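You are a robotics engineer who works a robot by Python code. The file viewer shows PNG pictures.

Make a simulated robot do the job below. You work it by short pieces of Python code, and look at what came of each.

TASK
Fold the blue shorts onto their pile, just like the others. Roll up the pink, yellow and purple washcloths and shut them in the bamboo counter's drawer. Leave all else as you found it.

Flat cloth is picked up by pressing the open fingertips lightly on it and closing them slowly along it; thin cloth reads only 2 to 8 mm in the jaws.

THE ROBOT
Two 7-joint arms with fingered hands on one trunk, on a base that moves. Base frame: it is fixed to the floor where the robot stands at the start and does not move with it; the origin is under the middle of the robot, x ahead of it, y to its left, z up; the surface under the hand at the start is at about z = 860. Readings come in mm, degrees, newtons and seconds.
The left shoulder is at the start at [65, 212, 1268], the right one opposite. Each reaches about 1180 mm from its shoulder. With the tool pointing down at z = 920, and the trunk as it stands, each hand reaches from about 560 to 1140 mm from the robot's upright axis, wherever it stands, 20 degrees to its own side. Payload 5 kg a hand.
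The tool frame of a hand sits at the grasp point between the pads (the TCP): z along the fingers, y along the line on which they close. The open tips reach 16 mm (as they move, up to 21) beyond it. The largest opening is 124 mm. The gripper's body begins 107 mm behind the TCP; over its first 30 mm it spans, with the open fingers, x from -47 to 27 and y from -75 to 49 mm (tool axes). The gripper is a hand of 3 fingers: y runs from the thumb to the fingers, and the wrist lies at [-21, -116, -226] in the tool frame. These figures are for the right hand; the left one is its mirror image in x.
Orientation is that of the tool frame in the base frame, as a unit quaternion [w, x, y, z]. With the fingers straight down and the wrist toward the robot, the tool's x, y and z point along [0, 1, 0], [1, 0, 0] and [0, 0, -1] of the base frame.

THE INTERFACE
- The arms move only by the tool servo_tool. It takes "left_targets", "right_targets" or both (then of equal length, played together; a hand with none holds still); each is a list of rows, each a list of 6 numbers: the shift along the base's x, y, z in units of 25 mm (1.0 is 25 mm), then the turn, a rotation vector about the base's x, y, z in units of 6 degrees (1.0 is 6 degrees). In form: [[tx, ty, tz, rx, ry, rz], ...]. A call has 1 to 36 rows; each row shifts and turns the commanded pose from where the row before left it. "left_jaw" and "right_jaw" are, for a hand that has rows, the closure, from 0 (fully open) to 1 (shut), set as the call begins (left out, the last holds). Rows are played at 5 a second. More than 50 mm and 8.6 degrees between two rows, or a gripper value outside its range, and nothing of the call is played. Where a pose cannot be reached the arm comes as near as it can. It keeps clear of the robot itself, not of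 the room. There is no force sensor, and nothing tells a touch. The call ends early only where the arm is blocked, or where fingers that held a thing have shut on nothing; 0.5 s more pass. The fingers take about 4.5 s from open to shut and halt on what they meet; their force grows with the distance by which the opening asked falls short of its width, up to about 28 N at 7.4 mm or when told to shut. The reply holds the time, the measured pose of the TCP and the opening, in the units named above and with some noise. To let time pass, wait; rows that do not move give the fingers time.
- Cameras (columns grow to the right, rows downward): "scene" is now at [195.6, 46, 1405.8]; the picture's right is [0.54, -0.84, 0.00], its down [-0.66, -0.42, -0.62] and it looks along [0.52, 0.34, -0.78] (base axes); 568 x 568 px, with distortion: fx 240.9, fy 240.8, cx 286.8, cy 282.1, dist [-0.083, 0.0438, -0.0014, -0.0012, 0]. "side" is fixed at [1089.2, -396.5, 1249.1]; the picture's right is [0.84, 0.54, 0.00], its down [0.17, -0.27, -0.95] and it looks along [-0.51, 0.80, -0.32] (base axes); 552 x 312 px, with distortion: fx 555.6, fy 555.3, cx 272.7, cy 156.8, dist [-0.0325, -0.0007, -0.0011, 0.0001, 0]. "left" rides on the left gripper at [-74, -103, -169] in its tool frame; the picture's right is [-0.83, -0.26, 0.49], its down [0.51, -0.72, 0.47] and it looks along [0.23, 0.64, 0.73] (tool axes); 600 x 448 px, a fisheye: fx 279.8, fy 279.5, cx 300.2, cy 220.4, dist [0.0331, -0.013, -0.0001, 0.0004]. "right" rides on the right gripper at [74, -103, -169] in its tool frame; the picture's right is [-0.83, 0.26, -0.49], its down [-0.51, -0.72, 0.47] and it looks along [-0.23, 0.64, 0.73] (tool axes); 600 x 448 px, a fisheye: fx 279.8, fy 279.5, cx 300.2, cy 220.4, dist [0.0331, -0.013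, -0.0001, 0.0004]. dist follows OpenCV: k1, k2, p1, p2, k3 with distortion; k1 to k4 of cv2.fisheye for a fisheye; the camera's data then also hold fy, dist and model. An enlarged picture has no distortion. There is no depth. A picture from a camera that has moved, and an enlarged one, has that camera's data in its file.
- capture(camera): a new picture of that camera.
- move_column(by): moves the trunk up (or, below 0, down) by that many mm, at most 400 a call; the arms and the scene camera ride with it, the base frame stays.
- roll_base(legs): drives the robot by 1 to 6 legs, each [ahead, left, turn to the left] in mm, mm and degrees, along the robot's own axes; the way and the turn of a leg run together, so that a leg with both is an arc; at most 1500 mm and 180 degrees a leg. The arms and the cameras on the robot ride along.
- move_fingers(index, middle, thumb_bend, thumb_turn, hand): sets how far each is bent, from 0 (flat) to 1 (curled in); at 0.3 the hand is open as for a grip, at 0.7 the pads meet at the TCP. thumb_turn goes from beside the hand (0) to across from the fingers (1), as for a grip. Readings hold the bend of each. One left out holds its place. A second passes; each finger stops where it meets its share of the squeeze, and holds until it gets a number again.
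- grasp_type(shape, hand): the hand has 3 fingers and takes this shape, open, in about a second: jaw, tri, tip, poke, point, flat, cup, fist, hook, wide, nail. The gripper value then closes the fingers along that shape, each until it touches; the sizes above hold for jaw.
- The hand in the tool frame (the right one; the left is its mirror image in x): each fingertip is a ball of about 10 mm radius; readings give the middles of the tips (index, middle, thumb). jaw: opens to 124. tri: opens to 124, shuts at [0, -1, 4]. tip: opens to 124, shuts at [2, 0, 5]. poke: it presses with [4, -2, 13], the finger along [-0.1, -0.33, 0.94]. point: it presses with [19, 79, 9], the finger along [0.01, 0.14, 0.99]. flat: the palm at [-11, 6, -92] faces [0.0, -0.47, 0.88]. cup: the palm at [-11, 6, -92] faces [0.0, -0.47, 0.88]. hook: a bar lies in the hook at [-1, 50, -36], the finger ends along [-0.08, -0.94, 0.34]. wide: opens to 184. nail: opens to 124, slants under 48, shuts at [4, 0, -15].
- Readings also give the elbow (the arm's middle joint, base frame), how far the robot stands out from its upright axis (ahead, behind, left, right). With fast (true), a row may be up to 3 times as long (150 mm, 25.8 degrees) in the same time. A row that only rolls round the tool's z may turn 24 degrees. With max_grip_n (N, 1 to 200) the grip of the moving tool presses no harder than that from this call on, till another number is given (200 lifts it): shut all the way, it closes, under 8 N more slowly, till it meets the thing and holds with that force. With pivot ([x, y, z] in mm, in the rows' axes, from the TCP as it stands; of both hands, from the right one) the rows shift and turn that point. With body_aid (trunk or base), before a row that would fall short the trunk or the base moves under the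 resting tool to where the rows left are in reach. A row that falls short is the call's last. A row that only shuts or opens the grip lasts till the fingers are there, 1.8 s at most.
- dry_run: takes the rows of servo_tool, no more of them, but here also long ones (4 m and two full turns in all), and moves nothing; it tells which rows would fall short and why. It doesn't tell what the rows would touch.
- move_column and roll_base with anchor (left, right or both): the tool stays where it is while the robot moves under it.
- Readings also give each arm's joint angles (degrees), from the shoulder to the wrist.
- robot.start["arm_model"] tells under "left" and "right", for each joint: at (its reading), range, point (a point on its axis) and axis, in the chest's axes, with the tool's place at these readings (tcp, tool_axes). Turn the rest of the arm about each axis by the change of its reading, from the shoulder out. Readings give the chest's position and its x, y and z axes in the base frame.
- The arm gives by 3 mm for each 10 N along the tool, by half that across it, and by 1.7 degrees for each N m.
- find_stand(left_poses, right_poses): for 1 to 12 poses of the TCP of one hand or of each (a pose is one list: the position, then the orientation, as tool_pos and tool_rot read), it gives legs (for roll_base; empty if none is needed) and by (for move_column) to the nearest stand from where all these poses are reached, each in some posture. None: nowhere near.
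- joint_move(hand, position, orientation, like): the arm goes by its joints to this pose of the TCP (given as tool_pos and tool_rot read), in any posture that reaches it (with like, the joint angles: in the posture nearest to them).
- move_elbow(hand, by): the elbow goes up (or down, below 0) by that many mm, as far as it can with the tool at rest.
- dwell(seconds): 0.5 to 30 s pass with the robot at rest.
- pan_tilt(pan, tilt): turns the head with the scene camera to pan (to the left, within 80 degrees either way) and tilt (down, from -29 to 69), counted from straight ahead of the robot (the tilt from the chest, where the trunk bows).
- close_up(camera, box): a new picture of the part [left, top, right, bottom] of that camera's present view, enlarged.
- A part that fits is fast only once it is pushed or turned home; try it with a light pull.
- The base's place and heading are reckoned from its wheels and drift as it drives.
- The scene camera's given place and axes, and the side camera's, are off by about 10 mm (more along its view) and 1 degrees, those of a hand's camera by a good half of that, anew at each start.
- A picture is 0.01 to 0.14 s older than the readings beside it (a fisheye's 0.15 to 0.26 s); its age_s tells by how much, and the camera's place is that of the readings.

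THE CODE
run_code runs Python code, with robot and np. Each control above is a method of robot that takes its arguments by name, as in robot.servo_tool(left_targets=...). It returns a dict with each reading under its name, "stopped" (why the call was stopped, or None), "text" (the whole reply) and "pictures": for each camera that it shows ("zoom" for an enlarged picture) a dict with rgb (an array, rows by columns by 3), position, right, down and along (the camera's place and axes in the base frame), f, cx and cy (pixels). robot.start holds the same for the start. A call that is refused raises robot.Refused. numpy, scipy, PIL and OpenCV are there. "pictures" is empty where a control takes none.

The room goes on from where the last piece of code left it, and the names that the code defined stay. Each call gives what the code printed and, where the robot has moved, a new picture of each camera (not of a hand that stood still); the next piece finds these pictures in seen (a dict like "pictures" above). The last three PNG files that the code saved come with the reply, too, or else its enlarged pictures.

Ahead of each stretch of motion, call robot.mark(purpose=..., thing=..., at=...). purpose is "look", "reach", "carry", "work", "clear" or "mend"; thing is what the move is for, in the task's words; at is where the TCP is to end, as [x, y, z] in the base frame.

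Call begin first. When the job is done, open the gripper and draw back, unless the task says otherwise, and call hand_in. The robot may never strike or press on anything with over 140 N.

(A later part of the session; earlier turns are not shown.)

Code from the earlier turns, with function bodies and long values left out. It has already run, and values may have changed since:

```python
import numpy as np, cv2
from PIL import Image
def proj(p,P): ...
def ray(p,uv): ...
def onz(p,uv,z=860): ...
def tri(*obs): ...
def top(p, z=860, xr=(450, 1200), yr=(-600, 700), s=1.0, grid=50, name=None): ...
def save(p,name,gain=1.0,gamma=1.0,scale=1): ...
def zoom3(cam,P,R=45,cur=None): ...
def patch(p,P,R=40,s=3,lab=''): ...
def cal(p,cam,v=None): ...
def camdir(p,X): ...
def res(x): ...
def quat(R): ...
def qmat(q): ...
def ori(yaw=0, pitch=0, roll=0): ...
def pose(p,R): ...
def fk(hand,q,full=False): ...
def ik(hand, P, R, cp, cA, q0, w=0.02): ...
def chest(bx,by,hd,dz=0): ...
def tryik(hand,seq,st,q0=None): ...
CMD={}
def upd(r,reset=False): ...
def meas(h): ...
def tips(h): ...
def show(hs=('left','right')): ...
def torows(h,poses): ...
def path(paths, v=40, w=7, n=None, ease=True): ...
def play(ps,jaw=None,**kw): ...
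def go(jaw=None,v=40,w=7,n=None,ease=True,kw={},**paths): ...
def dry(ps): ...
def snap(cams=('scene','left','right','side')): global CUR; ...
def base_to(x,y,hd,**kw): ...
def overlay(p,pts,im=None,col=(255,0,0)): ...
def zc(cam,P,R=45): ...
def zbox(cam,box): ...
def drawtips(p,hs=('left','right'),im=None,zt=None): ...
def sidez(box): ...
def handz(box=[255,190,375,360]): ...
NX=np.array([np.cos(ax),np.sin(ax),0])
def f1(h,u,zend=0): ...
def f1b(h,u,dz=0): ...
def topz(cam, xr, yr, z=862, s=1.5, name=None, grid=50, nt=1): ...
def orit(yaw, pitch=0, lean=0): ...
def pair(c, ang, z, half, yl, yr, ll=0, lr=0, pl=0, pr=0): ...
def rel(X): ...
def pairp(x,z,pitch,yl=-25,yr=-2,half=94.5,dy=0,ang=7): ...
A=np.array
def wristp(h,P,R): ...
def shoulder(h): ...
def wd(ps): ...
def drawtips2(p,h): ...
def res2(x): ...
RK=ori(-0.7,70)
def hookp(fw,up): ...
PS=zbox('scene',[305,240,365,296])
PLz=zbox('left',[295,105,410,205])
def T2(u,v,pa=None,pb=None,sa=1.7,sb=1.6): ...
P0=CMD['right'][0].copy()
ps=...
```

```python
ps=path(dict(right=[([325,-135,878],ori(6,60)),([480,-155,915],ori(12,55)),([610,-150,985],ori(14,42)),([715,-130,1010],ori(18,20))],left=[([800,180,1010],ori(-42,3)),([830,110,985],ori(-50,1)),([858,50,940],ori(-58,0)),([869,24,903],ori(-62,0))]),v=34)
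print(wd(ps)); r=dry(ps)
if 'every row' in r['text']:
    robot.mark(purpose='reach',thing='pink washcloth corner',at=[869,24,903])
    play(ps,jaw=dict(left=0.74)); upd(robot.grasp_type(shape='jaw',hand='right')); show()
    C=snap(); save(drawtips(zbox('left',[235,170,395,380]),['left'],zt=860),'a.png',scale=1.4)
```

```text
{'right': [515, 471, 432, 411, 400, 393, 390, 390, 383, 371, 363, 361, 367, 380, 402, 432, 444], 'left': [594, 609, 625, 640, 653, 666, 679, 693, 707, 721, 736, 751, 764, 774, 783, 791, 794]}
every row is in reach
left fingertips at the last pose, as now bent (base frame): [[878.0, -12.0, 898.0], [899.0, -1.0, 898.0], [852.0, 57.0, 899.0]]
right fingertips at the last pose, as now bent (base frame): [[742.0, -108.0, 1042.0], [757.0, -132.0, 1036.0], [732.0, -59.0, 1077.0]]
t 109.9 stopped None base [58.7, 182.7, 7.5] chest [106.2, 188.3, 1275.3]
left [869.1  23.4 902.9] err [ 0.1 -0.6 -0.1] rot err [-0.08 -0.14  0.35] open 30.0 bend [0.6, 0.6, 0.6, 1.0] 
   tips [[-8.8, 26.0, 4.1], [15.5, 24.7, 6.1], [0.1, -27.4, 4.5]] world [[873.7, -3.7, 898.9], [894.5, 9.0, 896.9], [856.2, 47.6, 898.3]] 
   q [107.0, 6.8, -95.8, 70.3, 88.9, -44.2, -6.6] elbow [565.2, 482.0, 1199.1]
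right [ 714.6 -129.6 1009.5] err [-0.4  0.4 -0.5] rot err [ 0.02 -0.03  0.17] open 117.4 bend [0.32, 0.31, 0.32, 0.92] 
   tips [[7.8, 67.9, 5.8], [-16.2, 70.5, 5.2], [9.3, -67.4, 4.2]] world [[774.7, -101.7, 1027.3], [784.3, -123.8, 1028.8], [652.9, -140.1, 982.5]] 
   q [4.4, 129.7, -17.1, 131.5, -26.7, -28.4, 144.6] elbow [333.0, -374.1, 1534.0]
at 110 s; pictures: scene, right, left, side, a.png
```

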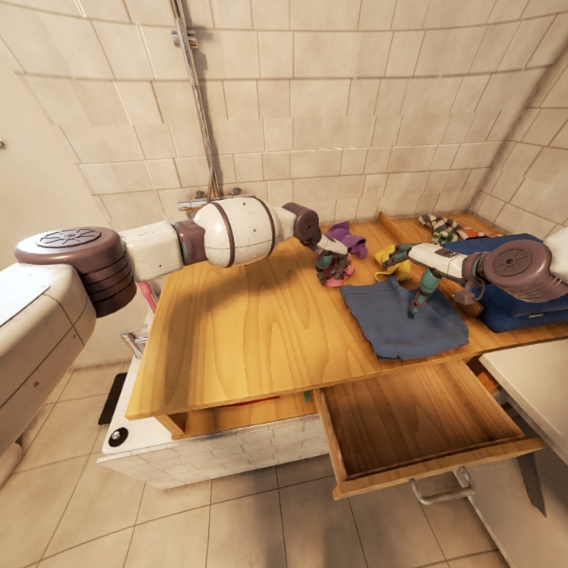

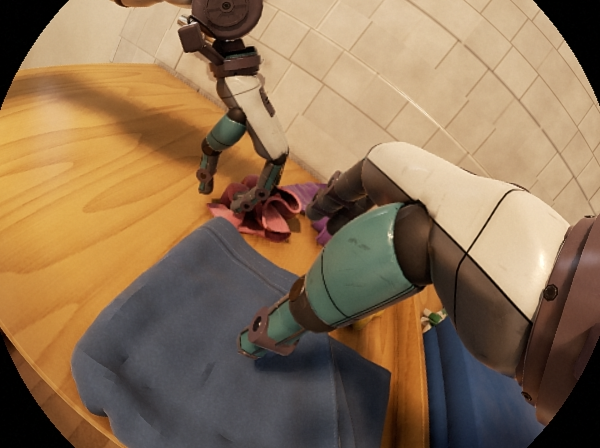

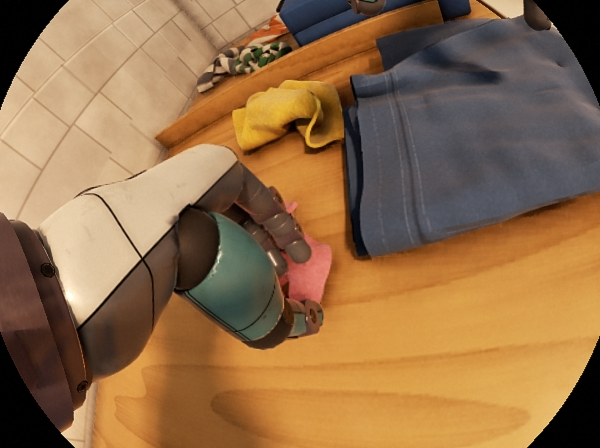

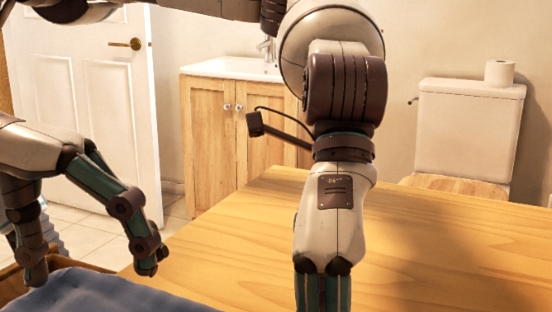

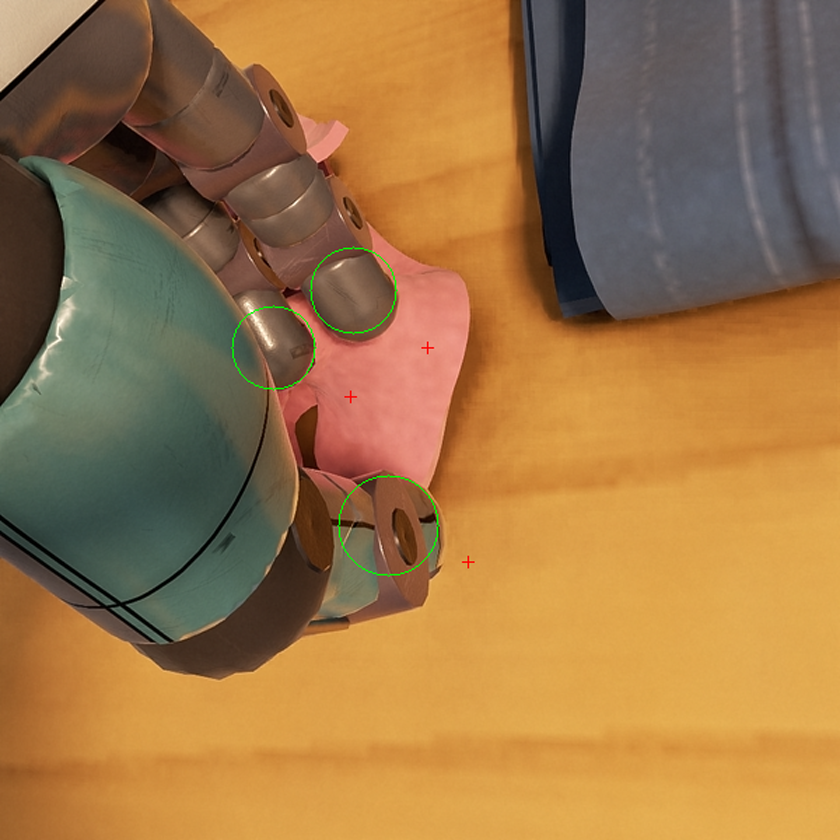

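```python
robot.mark(purpose='mend',thing='right elbow down to a working posture',at=[715,-130,1010])
r=upd(robot.move_elbow(hand='right',by=-380)); show(['right'])
robot.mark(purpose='reach',thing='pink washcloth corner',at=[869,20,875])
go(left=[([869,20,875],None)],v=11); show(['left'])
```

```text
t 114.0 stopped None base [58.7, 182.7, 7.5] chest [106.2, 188.9, 1274.7]
right [ 714.8 -129.4 1009.8] err [-0.2  0.6 -0.2] rot err [-0.13  0.11 -0.01] open 122.4 bend [0.31, 0.3, 0.3, 0.97] 
   tips [[8.8, 68.3, 5.7], [-16.0, 72.7, 4.5], [-0.5, -72.2, 1.7]] world [[775.0, -100.6, 1027.6], [786.2, -123.0, 1030.3], [650.9, -150.7, 983.7]] 
   q [72.2, 94.1, -61.4, 131.5, 36.5, -33.3, 57.5] elbow [221.8, -493.0, 1280.8]
t 115.5 stopped None base [58.7, 182.7, 7.5] chest [105.8, 188.9, 1274.7]
left [869.5  20.  877.3] err [0.5 0.  2.3] rot err [-0.14 -0.39  0.35] open 30.8 bend [0.6, 0.61, 0.6, 1.0] 
   tips [[-9.9, 24.8, 5.1], [15.7, 24.0, 3.5], [0.1, -27.4, 4.5]] world [[872.6, -6.5, 872.3], [894.7, 6.3, 874.0], [856.6, 44.2, 872.7]] 
   q [105.1, 6.0, -96.0, 68.9, 87.6, -42.9, -7.2] elbow [564.0, 476.2, 1182.1]
at 115 s; pictures: scene, left, side
```

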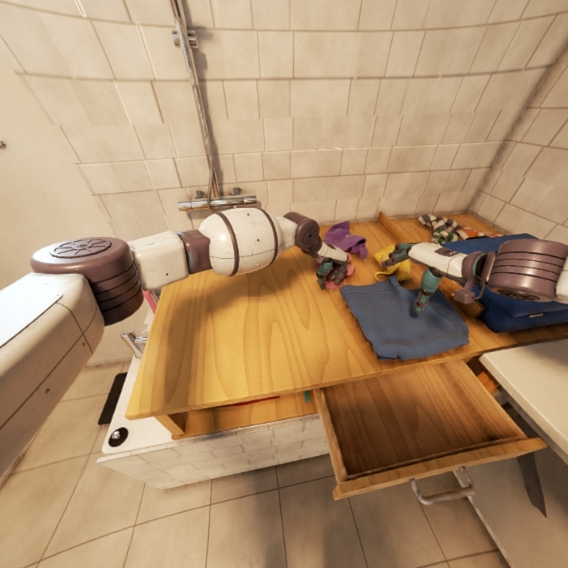

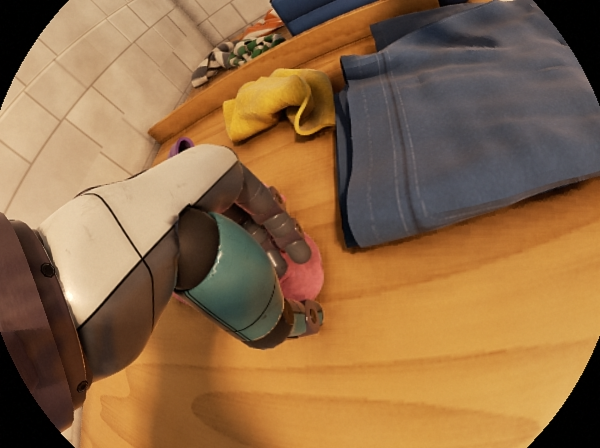

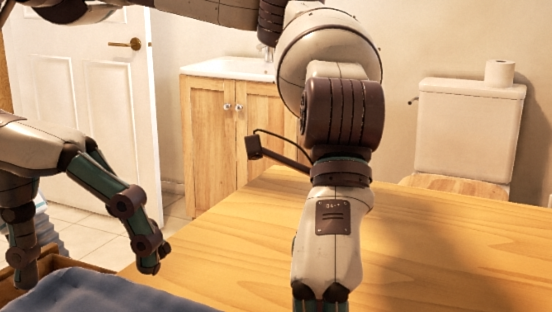

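```python
robot.mark(purpose='work',thing='pink washcloth: pinch a corner',at=[870,18,874])
R=ori(-62,4); P=np.array([870,18,874.5])
play({'left':[(P,R)]*8},jaw=dict(left=1)); show(['left'])
C=snap(['left']); a=zbox('left',[250,210,380,350])
robot.mark(purpose='carry',thing='pink washcloth',at=[865,35,920])
go(left=[([869,20,890],None),([865,35,920],None)],v=13); show(['left'])
C=snap(['left']); b=zbox('left',[250,210,380,350]); save(np.hstack([a['rgb'],b['rgb']]),'a.png',gamma=0.8)
```

```text
t 117.6 stopped None base [58.7, 182.7, 7.5] chest [105.9, 188.7, 1274.3]
left [869.9  17.2 877.4] err [-0.1 -0.8  2.9] rot err [ 0.14 -0.16 -0.2 ] open 0.0 bend [0.7, 0.71, 0.7, 1.0] 
   tips [[-6.4, 3.8, 4.5], [16.0, 5.3, 3.8], [3.1, -7.1, 4.7]] world [[866.2, 10.6, 873.1], [886.7, 19.8, 874.0], [869.5, 24.6, 872.2]] 
   q [104.6, 7.4, -96.1, 70.4, 88.1, -39.1, -8.2] elbow [560.8, 485.9, 1177.0]
t 119.4 stopped None base [58.7, 182.7, 7.5] chest [106.5, 188.6, 1274.3]
left [865.   34.4 920. ] err [ 0.  -0.6  0. ] rot err [ 0.31  0.12 -0.2 ] open 0.0 bend [0.7, 0.71, 0.7, 1.0] 
   tips [[-7.6, 6.2, 4.7], [16.2, 5.6, 5.4], [0.9, -8.1, 4.3]] world [[861.3, 25.1, 915.7], [882.1, 36.7, 915.0], [862.2, 41.7, 915.2]] 
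   q [107.0, 10.3, -94.2, 74.7, 88.2, -42.0, -6.4] elbow [560.0, 510.9, 1198.0]
at 120 s; pictures: scene, left, side, a.png
```

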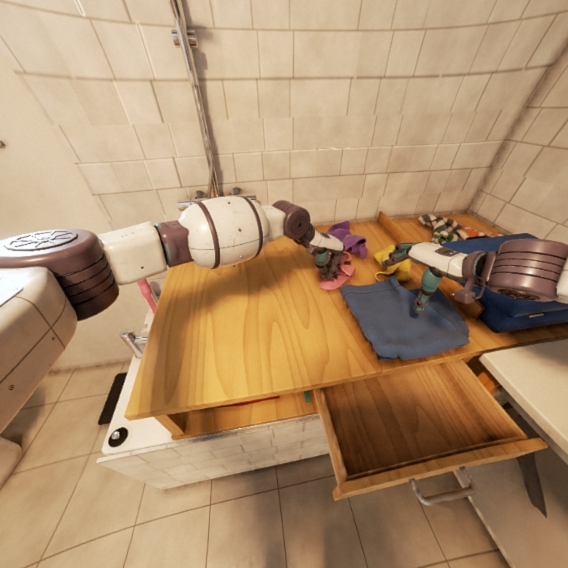

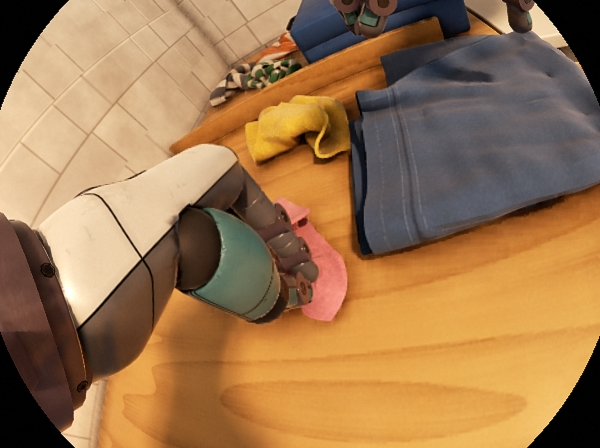

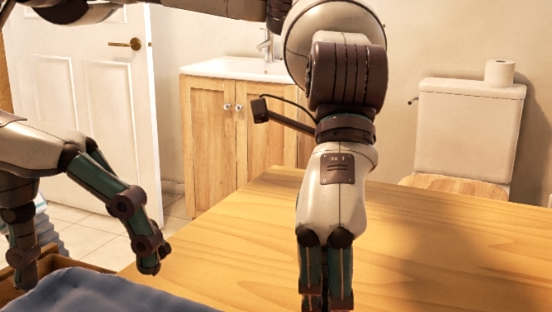

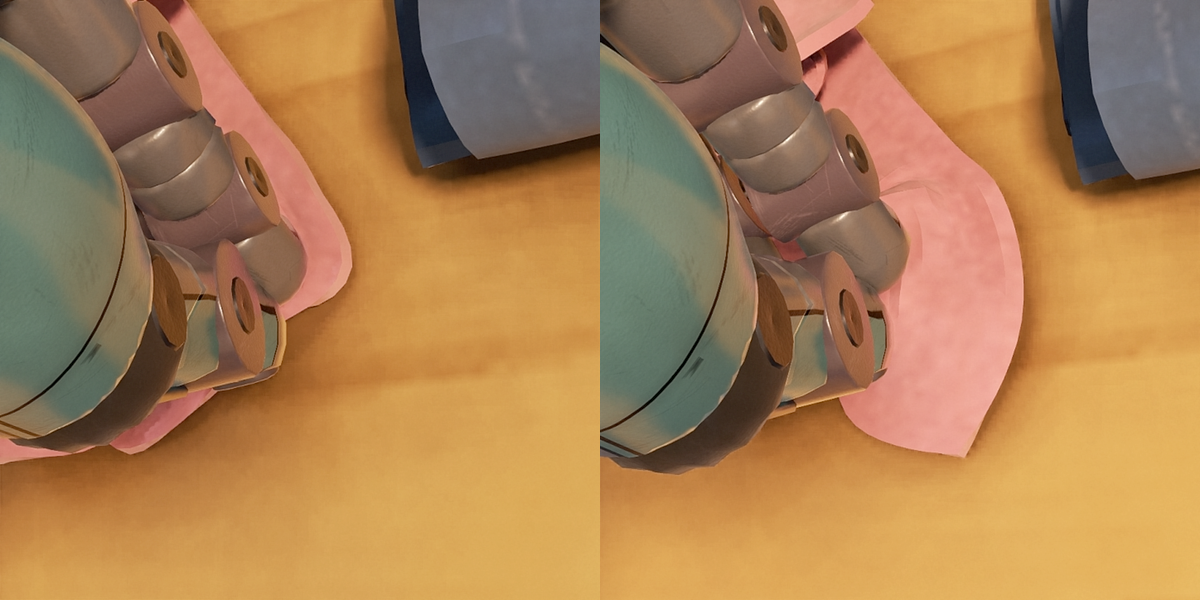

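```python
C=snap()
PS=zbox('scene',[305,240,365,296]); PR_=zbox('right',[195,170,305,250]); PLz=zbox('left',[255,180,375,335])
save(PS,'a.png',scale=1.7); save(PR_,'b.png',scale=1.6); save(PLz,'c.png',scale=1.6)
```

```text
at 120 s; pictures: a.png, b.png, c.png
```

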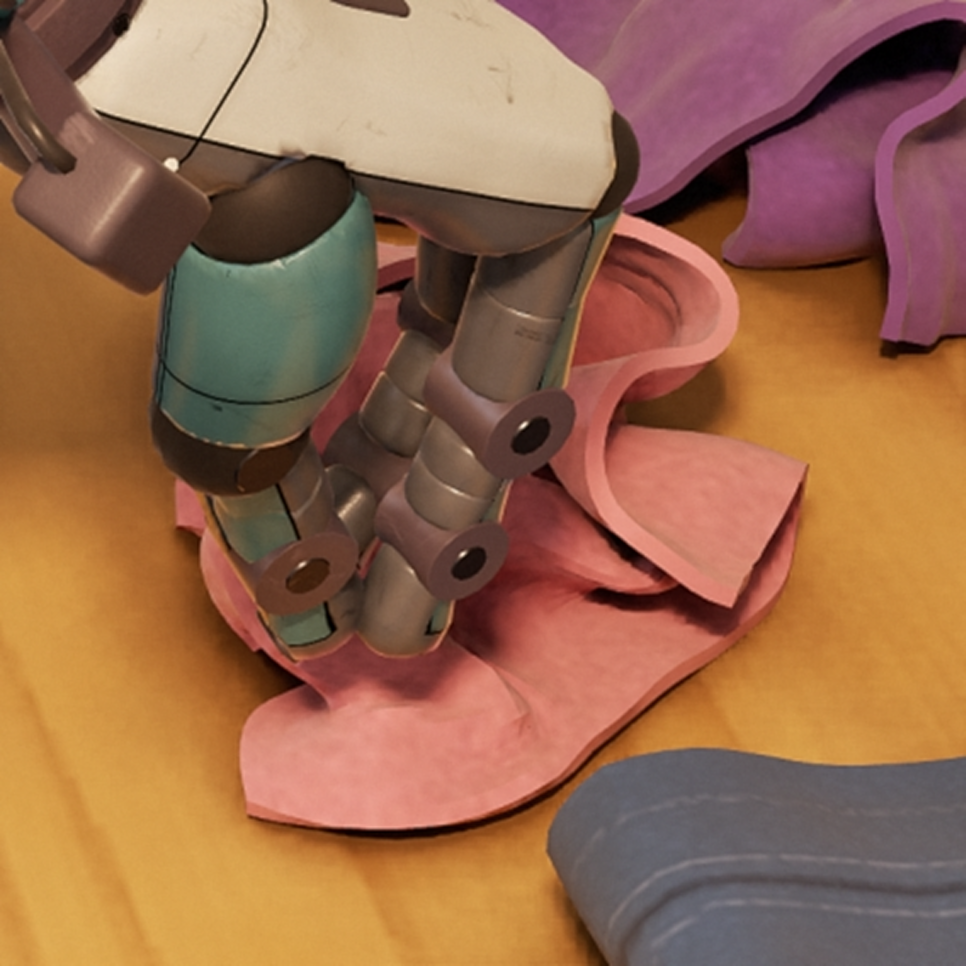

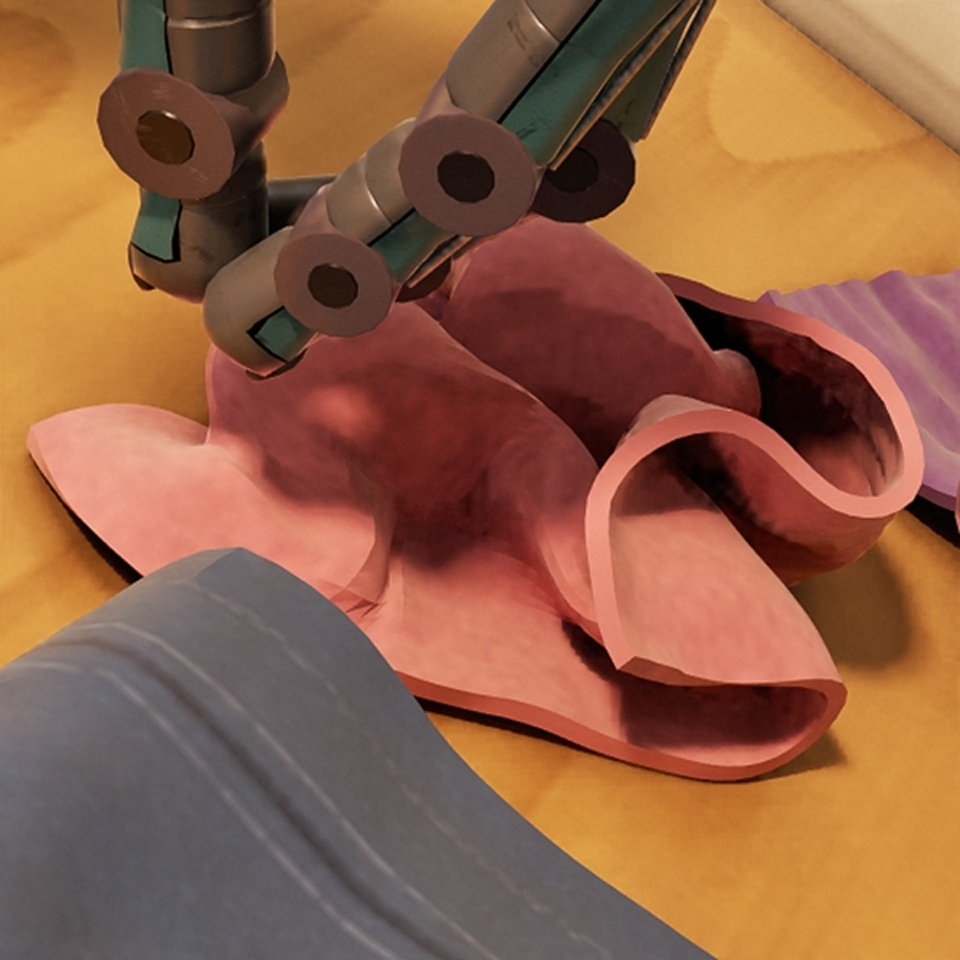

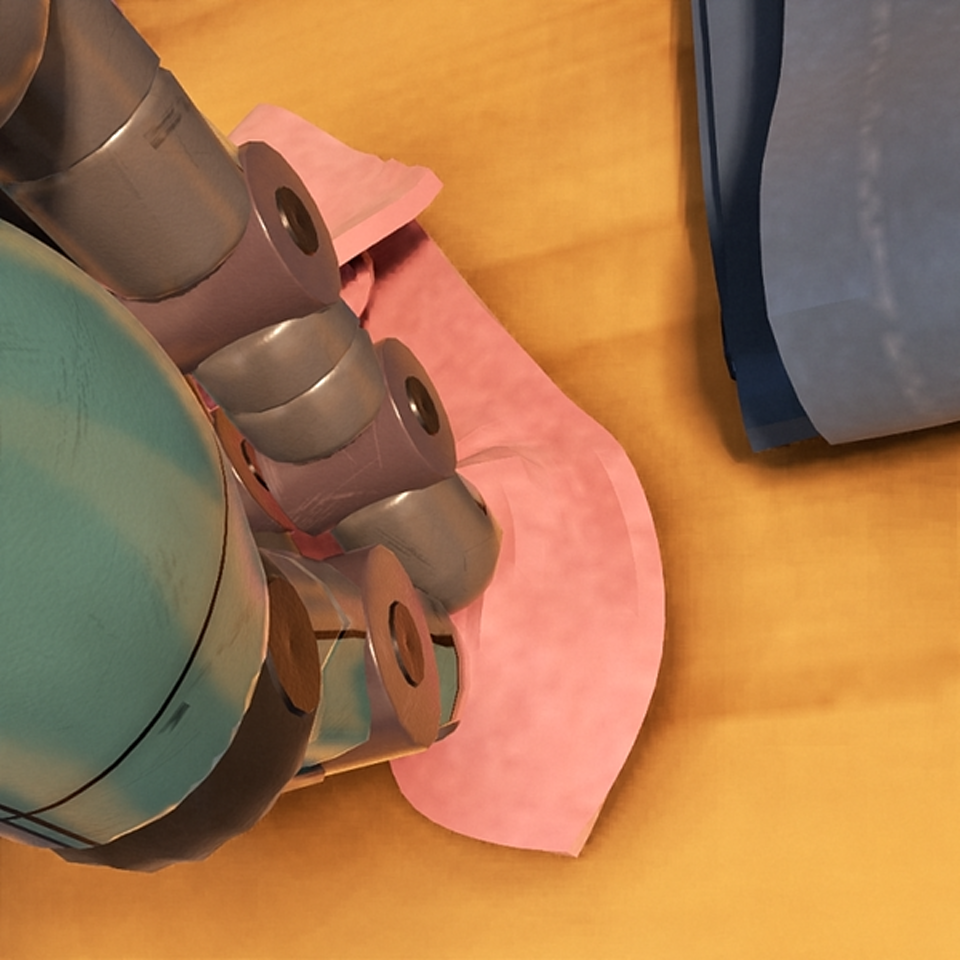

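```python
print('A',tri((PS,A((246,812))/1.7),(PR_,A((28,440))/1.6),(PLz,A((578,855))/1.6)))
print('A2',tri((PS,A((243,725))/1.7),(PLz,A((405,800))/1.6)))
print('crease',tri((PS,A((530,735))/1.7),(PR_,A((372,605))/1.6),(PLz,A((540,463))/1.6)))
print('B',tri((PS,A((735,603))/1.7),(PR_,A((622,665))/1.6),(PLz,A((440,185))/1.6)))
a=top(PS,z=864,xr=(820,980),yr=(-110,100),s=3.5,grid=20); b=top(PLz,z=864,xr=(820,980),yr=(-110,100),s=3.5,grid=20)
Image.fromarray(np.hstack([a,b])).save('a.png')
```

```text
A (array([861. ,  50.9, 863. ]), [2.5, 5.3, 3.0])
A2 (array([895.1,  44.9, 853.8]), [0.6, 0.6])
crease (array([875.5, -12. , 869.6]), [3.7, 9.2, 5.8])
B (array([889.6, -55.9, 889.9]), [2.2, 5.2, 3.5])
at 120 s; pictures: a.png
```

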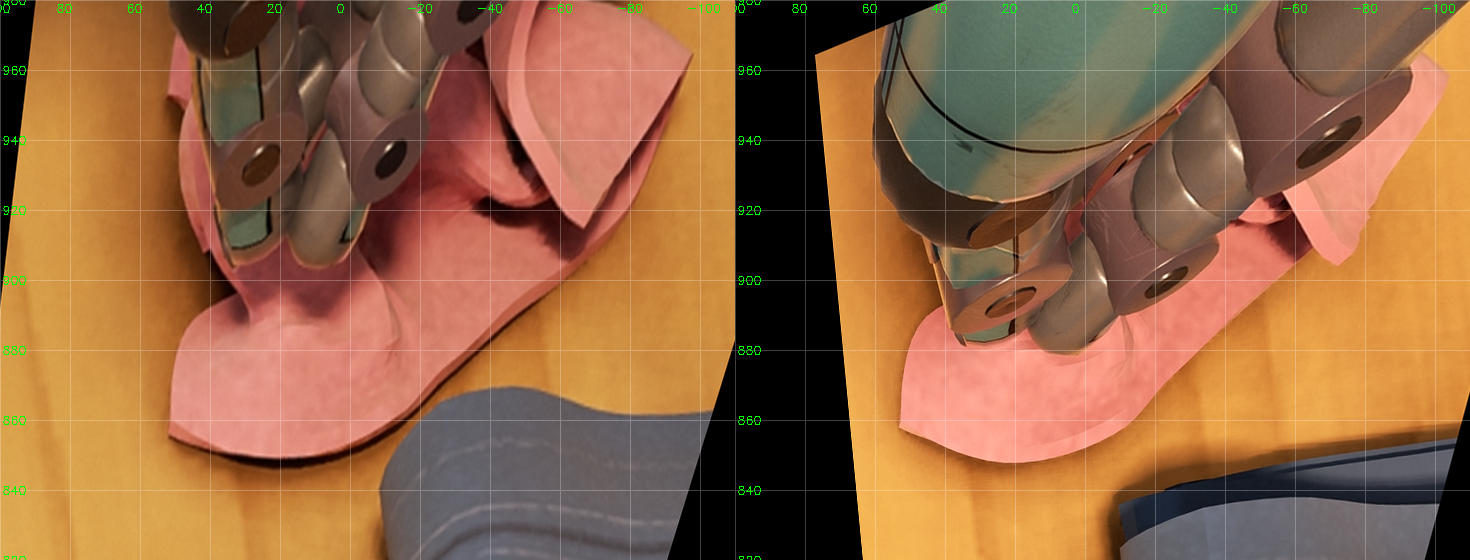

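```python
robot.mark(purpose='mend',thing='pink washcloth: pinch the corner again',at=[876,11,875])
R=ori(-70,2.5)
ps=path(dict(left=[([871,22,919],R),([875,13,908],R),([876,11,893],R),([876,11,875],R)]),n=11)
play(ps,jaw=dict(left=0.64)); show(['left'])
C=snap(); a=zbox('left',[250,190,380,350]); b=zbox('scene',[305,240,365,296]); save(np.hstack([a['rgb'][:568],b['rgb']]),'a.png',gamma=0.8)
```

```text
t 122.7 stopped None base [58.7, 182.7, 7.5] chest [105.4, 188.7, 1275.5]
left [875.6  10.2 876.8] err [-0.4 -0.8  1.8] rot err [ 0.08 -0.13 -0.07] open 44.1 bend [0.56, 0.56, 0.56, 1.0] 
   tips [[-9.1, 30.5, 4.7], [16.2, 32.2, 4.5], [0.1, -32.8, 3.1]] world [[877.5, -21.7, 873.4], [901.9, -14.7, 873.7], [864.6, 40.9, 872.3]] 
   q [102.2, 4.5, -91.5, 63.9, 95.1, -45.1, -24.4] elbow [560.9, 462.1, 1162.1]
at 123 s; pictures: scene, left, side, a.png
```

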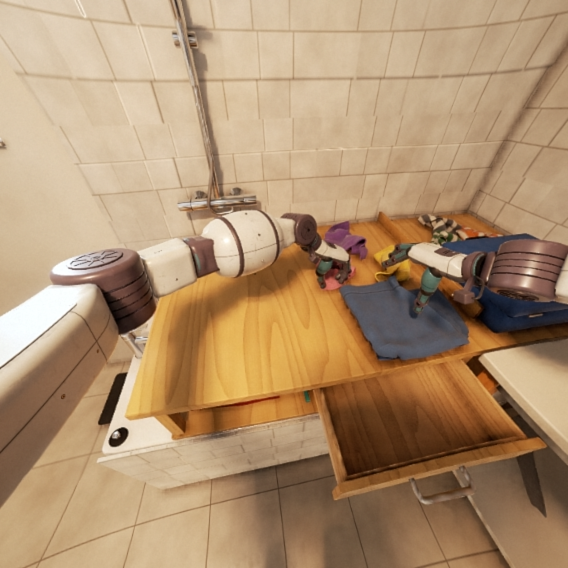

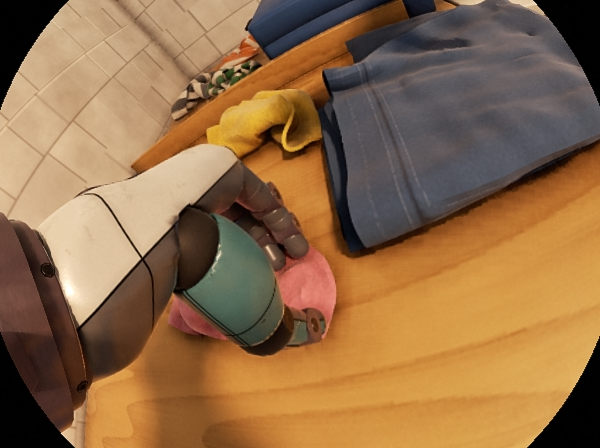

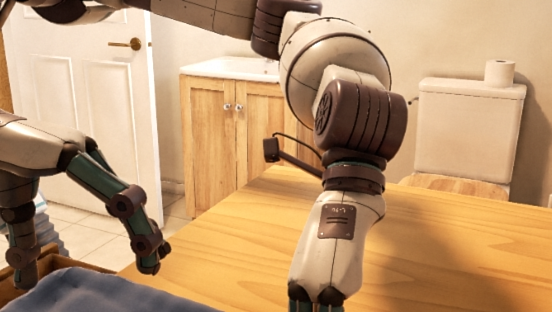

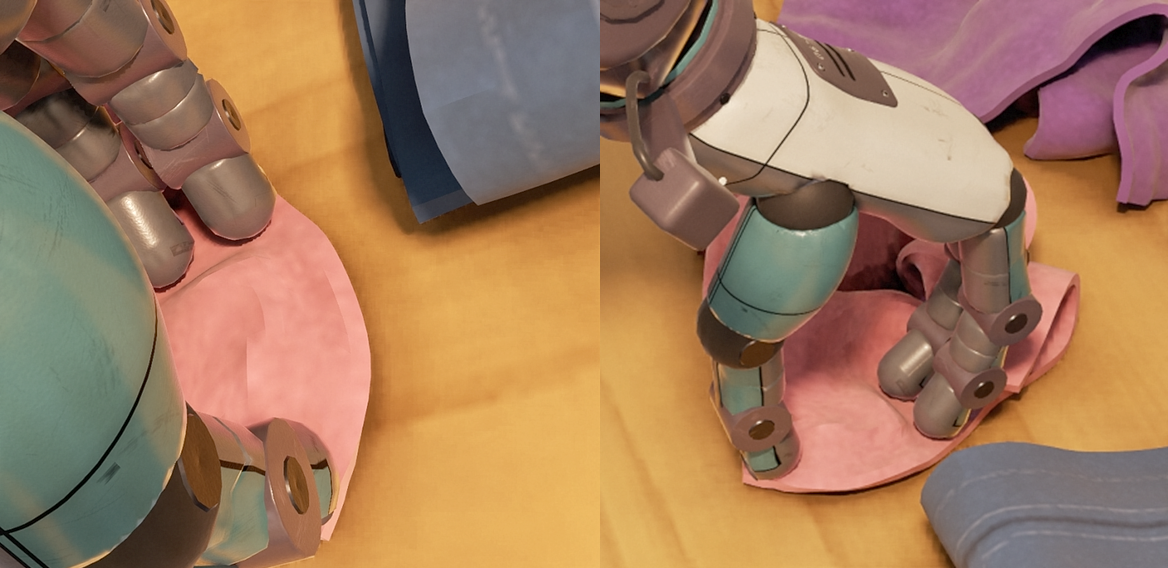

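```python
robot.mark(purpose='work',thing='pink washcloth: pinch a corner',at=[876,11,874])
P=np.array([876,11,874.])
play({'left':[(P,R)]*11},jaw=dict(left=1)); show(['left'])
C=snap(); a=zbox('left',[250,190,380,350]); b=zbox('scene',[305,240,365,296]); save(np.hstack([a['rgb'][:568],b['rgb']]),'a.png',gamma=0.8)
```

```text
t 125.1 stopped None base [58.7, 182.8, 7.5] chest [105.3, 189.0, 1275.3]
left [875.8  11.  876.8] err [-0.2  0.   2.8] rot err [-0.01 -0.26 -0.07] open 0.0 bend [0.7, 0.7, 0.68, 1.0] 
   tips [[-7.8, 6.3, 5.4], [14.9, 7.8, 6.2], [0.1, -15.4, 4.6]] world [[870.7, 2.2, 871.7], [892.6, 8.5, 871.0], [870.7, 25.3, 871.5]] 
   q [102.2, 4.6, -91.5, 63.8, 95.1, -45.1, -24.5] elbow [561.1, 462.9, 1162.0]
at 125 s; pictures: scene, left, side, a.png
```

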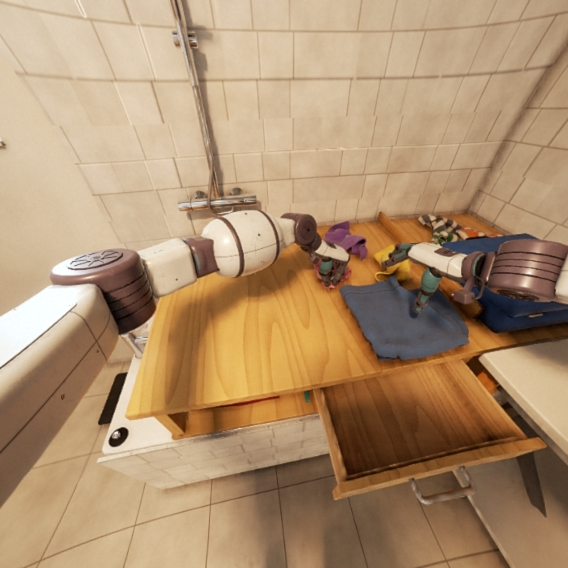

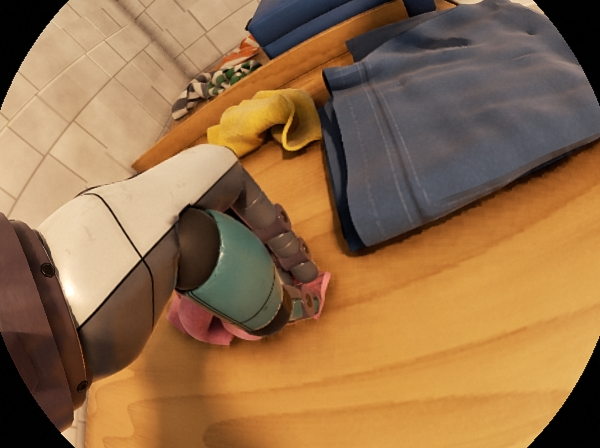

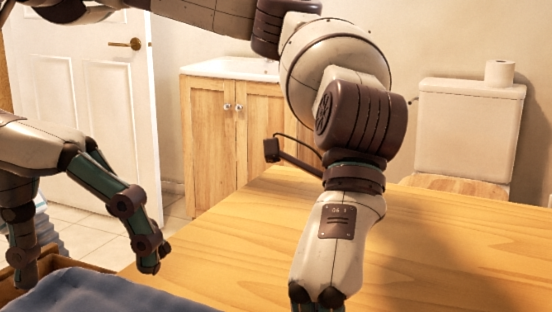

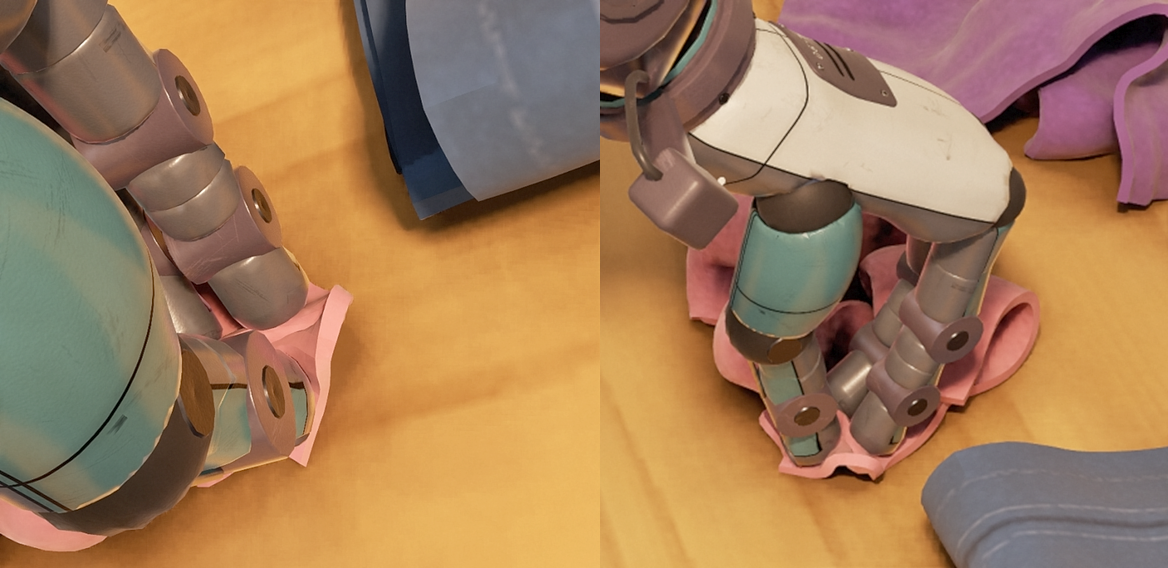

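```python
robot.mark(purpose='carry',thing='pink washcloth',at=[850,90,1020])
go(left=[([875,13,900],None),([868,40,960],None),([850,90,1020],ori(-60,2))],v=16); show(['left'])
```

```text
t 128.3 stopped None base [58.7, 182.7, 7.5] chest [106.5, 188.6, 1274.5]
left [ 850.2   89.7 1019.9] err [ 0.2 -0.3 -0.1] rot err [ 0.03 -0.17  0.02] open 0.0 bend [0.7, 0.7, 0.68, 1.0] 
   tips [[-11.2, 5.3, 4.9], [15.0, 6.5, 5.6], [0.1, -15.4, 4.6]] world [[843.3, 79.4, 1015.2], [866.6, 91.4, 1014.6], [842.7, 102.9, 1014.7]] 
   q [114.4, 17.2, -92.5, 83.4, 90.8, -48.3, -1.4] elbow [547.9, 566.9, 1262.0]
at 128 s; pictures: scene, left, side
```

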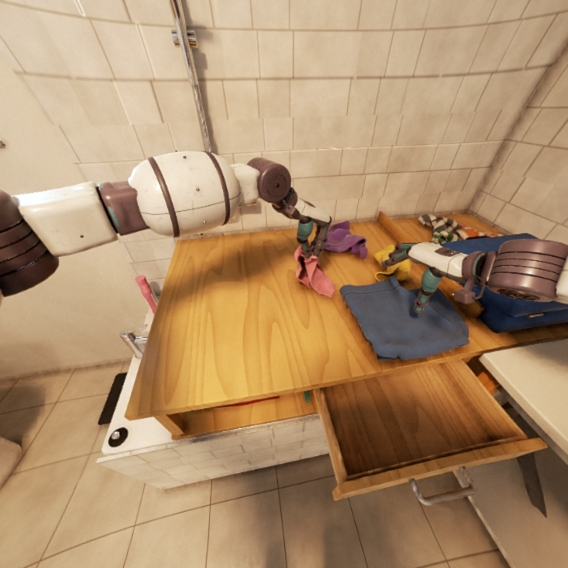

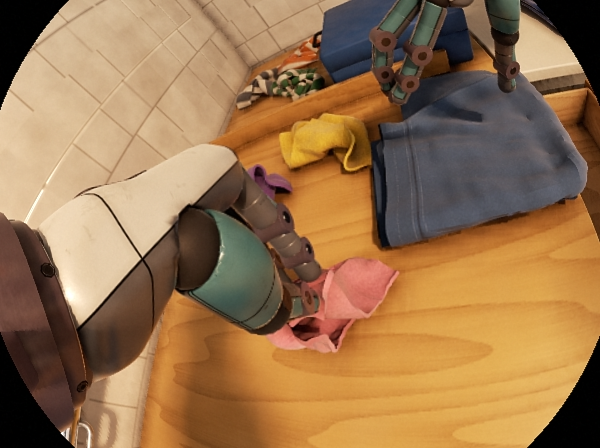

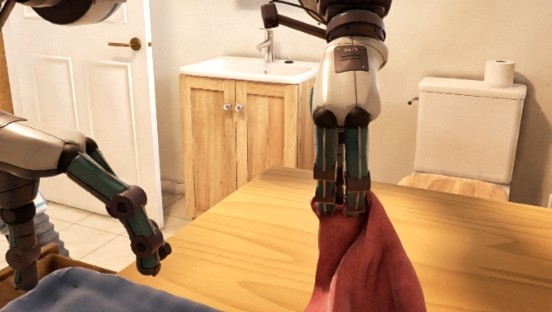

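```python
C=snap()
PS=zbox('scene',[282,235,350,303]); PR_=zbox('right',[120,110,270,260]); PLz=zbox('left',[265,240,410,365])
save(PS,'a.png',scale=1.5); save(PR_,'b.png',scale=1.4); save(PLz,'c.png',scale=1.4)
```

```text
at 129 s; pictures: a.png, b.png, c.png
```

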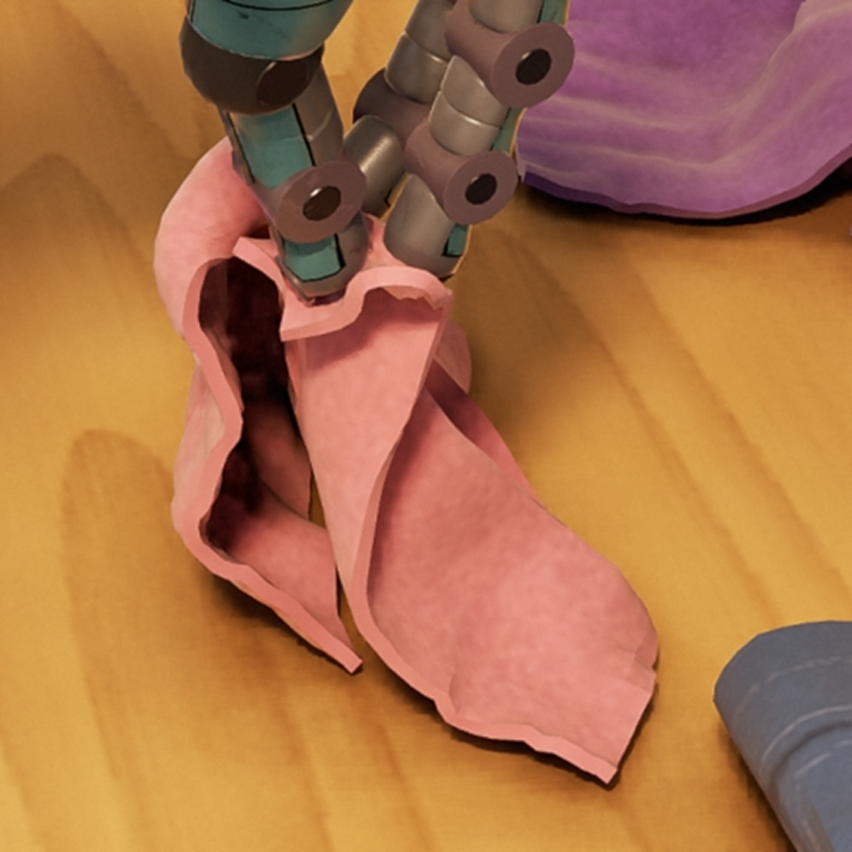

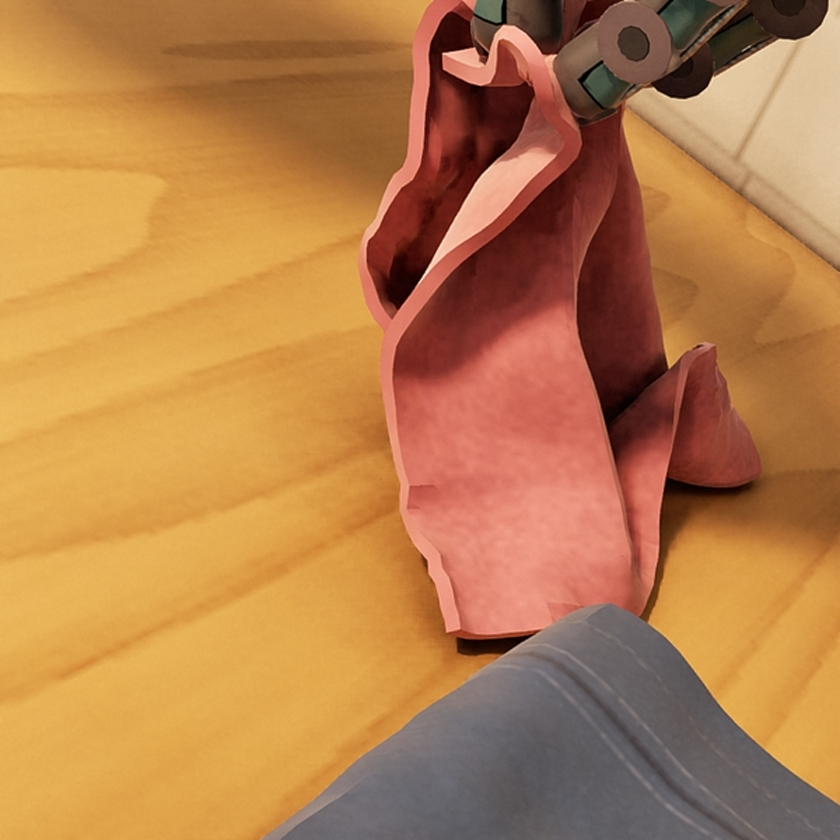

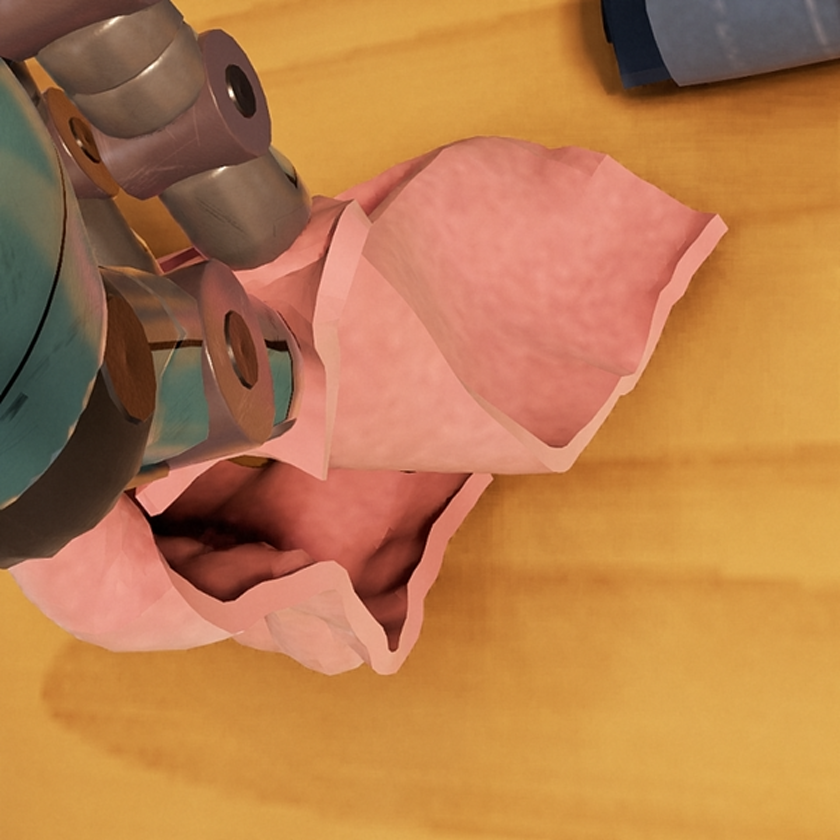

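```python
ps=path(dict(left=[([830,220,1015],ori(-55,0)),([800,380,985],ori(-50,0))],right=[([745,-40,1010],ori(35,10)),([775,90,985],ori(52,0))]),v=26)
r=dry(ps)
if 'every row' in r['text']:
    robot.mark(purpose='carry',thing='pink washcloth to the free part of the counter',at=[800,380,985])
    play(ps,jaw=dict(right=0.6)); show()
```

```text
every row is in reach
left fingertips at the last pose, as now bent (base frame): [[795.0, 369.0, 980.0], [816.0, 385.0, 979.0], [790.0, 392.0, 981.0]]
right fingertips at the last pose, as now bent (base frame): [[810.0, 151.0, 979.0], [832.0, 137.0, 979.0], [731.0, 34.0, 982.0]]
t 131.6 stopped None base [58.7, 182.7, 7.5] chest [106.3, 188.3, 1274.2]
left [800.  379.8 985. ] err [ 0.  -0.2  0. ] rot err [ 0.29 -0.14  0.13] open 0.0 bend [0.7, 0.7, 0.68, 1.0] 
   tips [[-11.2, 5.3, 4.9], [15.0, 6.5, 5.6], [-0.2, -15.3, 3.7]] world [[794.9, 368.6, 980.0], [815.7, 384.5, 979.5], [790.0, 391.4, 981.3]] 
   q [113.6, 46.9, -94.9, 99.3, 91.7, -47.7, -6.3] elbow [406.1, 767.9, 1254.9]
right [774.4  90.6 984.1] err [-0.6  0.6 -0.9] rot err [ 0.07  0.22 -0.07] open 49.0 bend [0.54, 0.54, 0.54, 1.0] 
   tips [[7.8, 34.8, 4.8], [-15.1, 34.1, 4.6], [0.4, -35.6, 3.8]] world [[789.7, 122.8, 979.3], [807.3, 108.1, 979.4], [752.1, 62.8, 980.3]] 
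   q [89.7, 57.6, -65.5, 112.4, 74.5, -60.9, 7.5] elbow [460.9, -368.7, 1158.9]
at 132 s; pictures: scene, right, left, side
```

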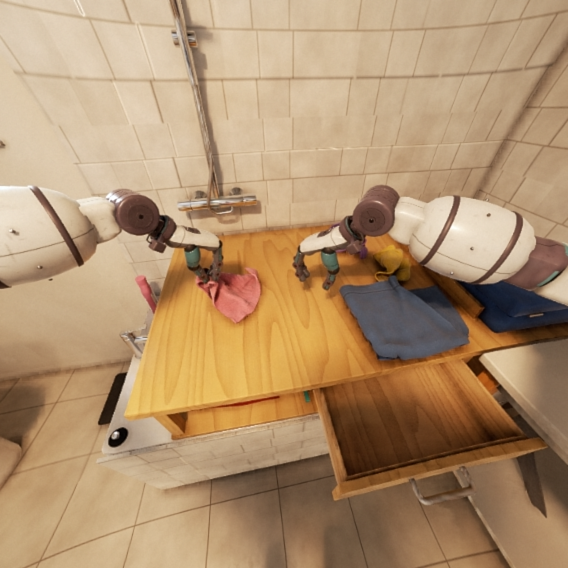

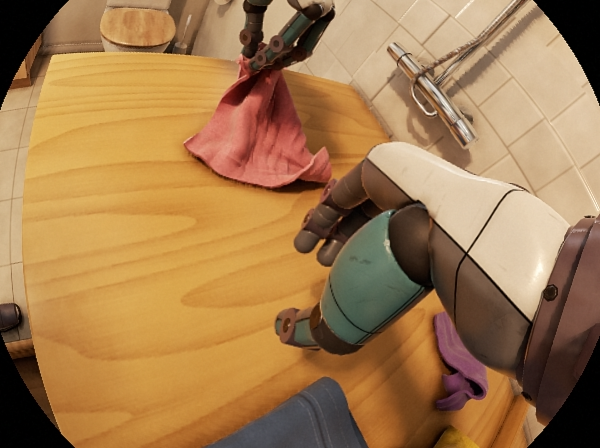

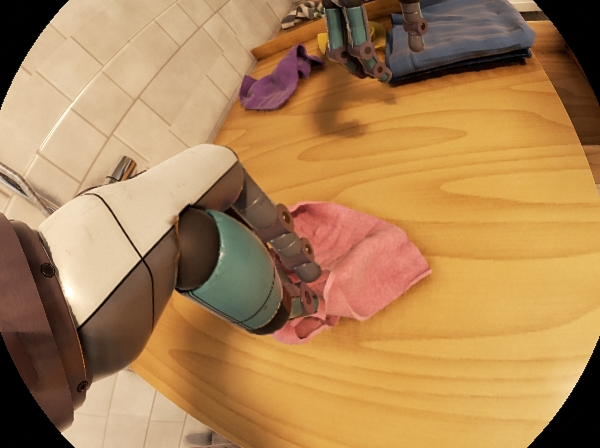

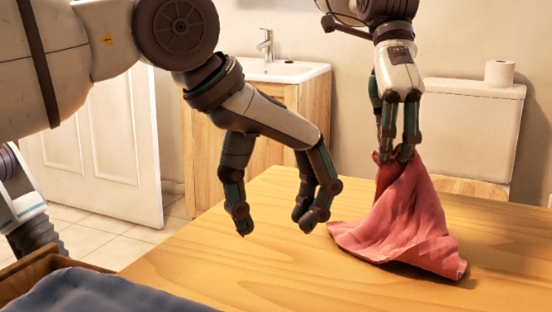

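```python
C=snap()
PS=zbox('scene',[190,255,275,330]); PR_=zbox('right',[175,50,340,200]); SZ=zbox('side',[315,140,480,290])
save(PS,'a.png',scale=1.5); save(PR_,'b.png',scale=1.4); 
a=topz('right',(680,960),(180,460),z=864,s=2.6,grid=20); b=topz('left',(680,960),(180,460),z=864,s=2.6,grid=20)
Image.fromarray(np.hstack([a,b])).save('c.png')
```

```text
at 132 s; pictures: a.png, b.png, c.png
```

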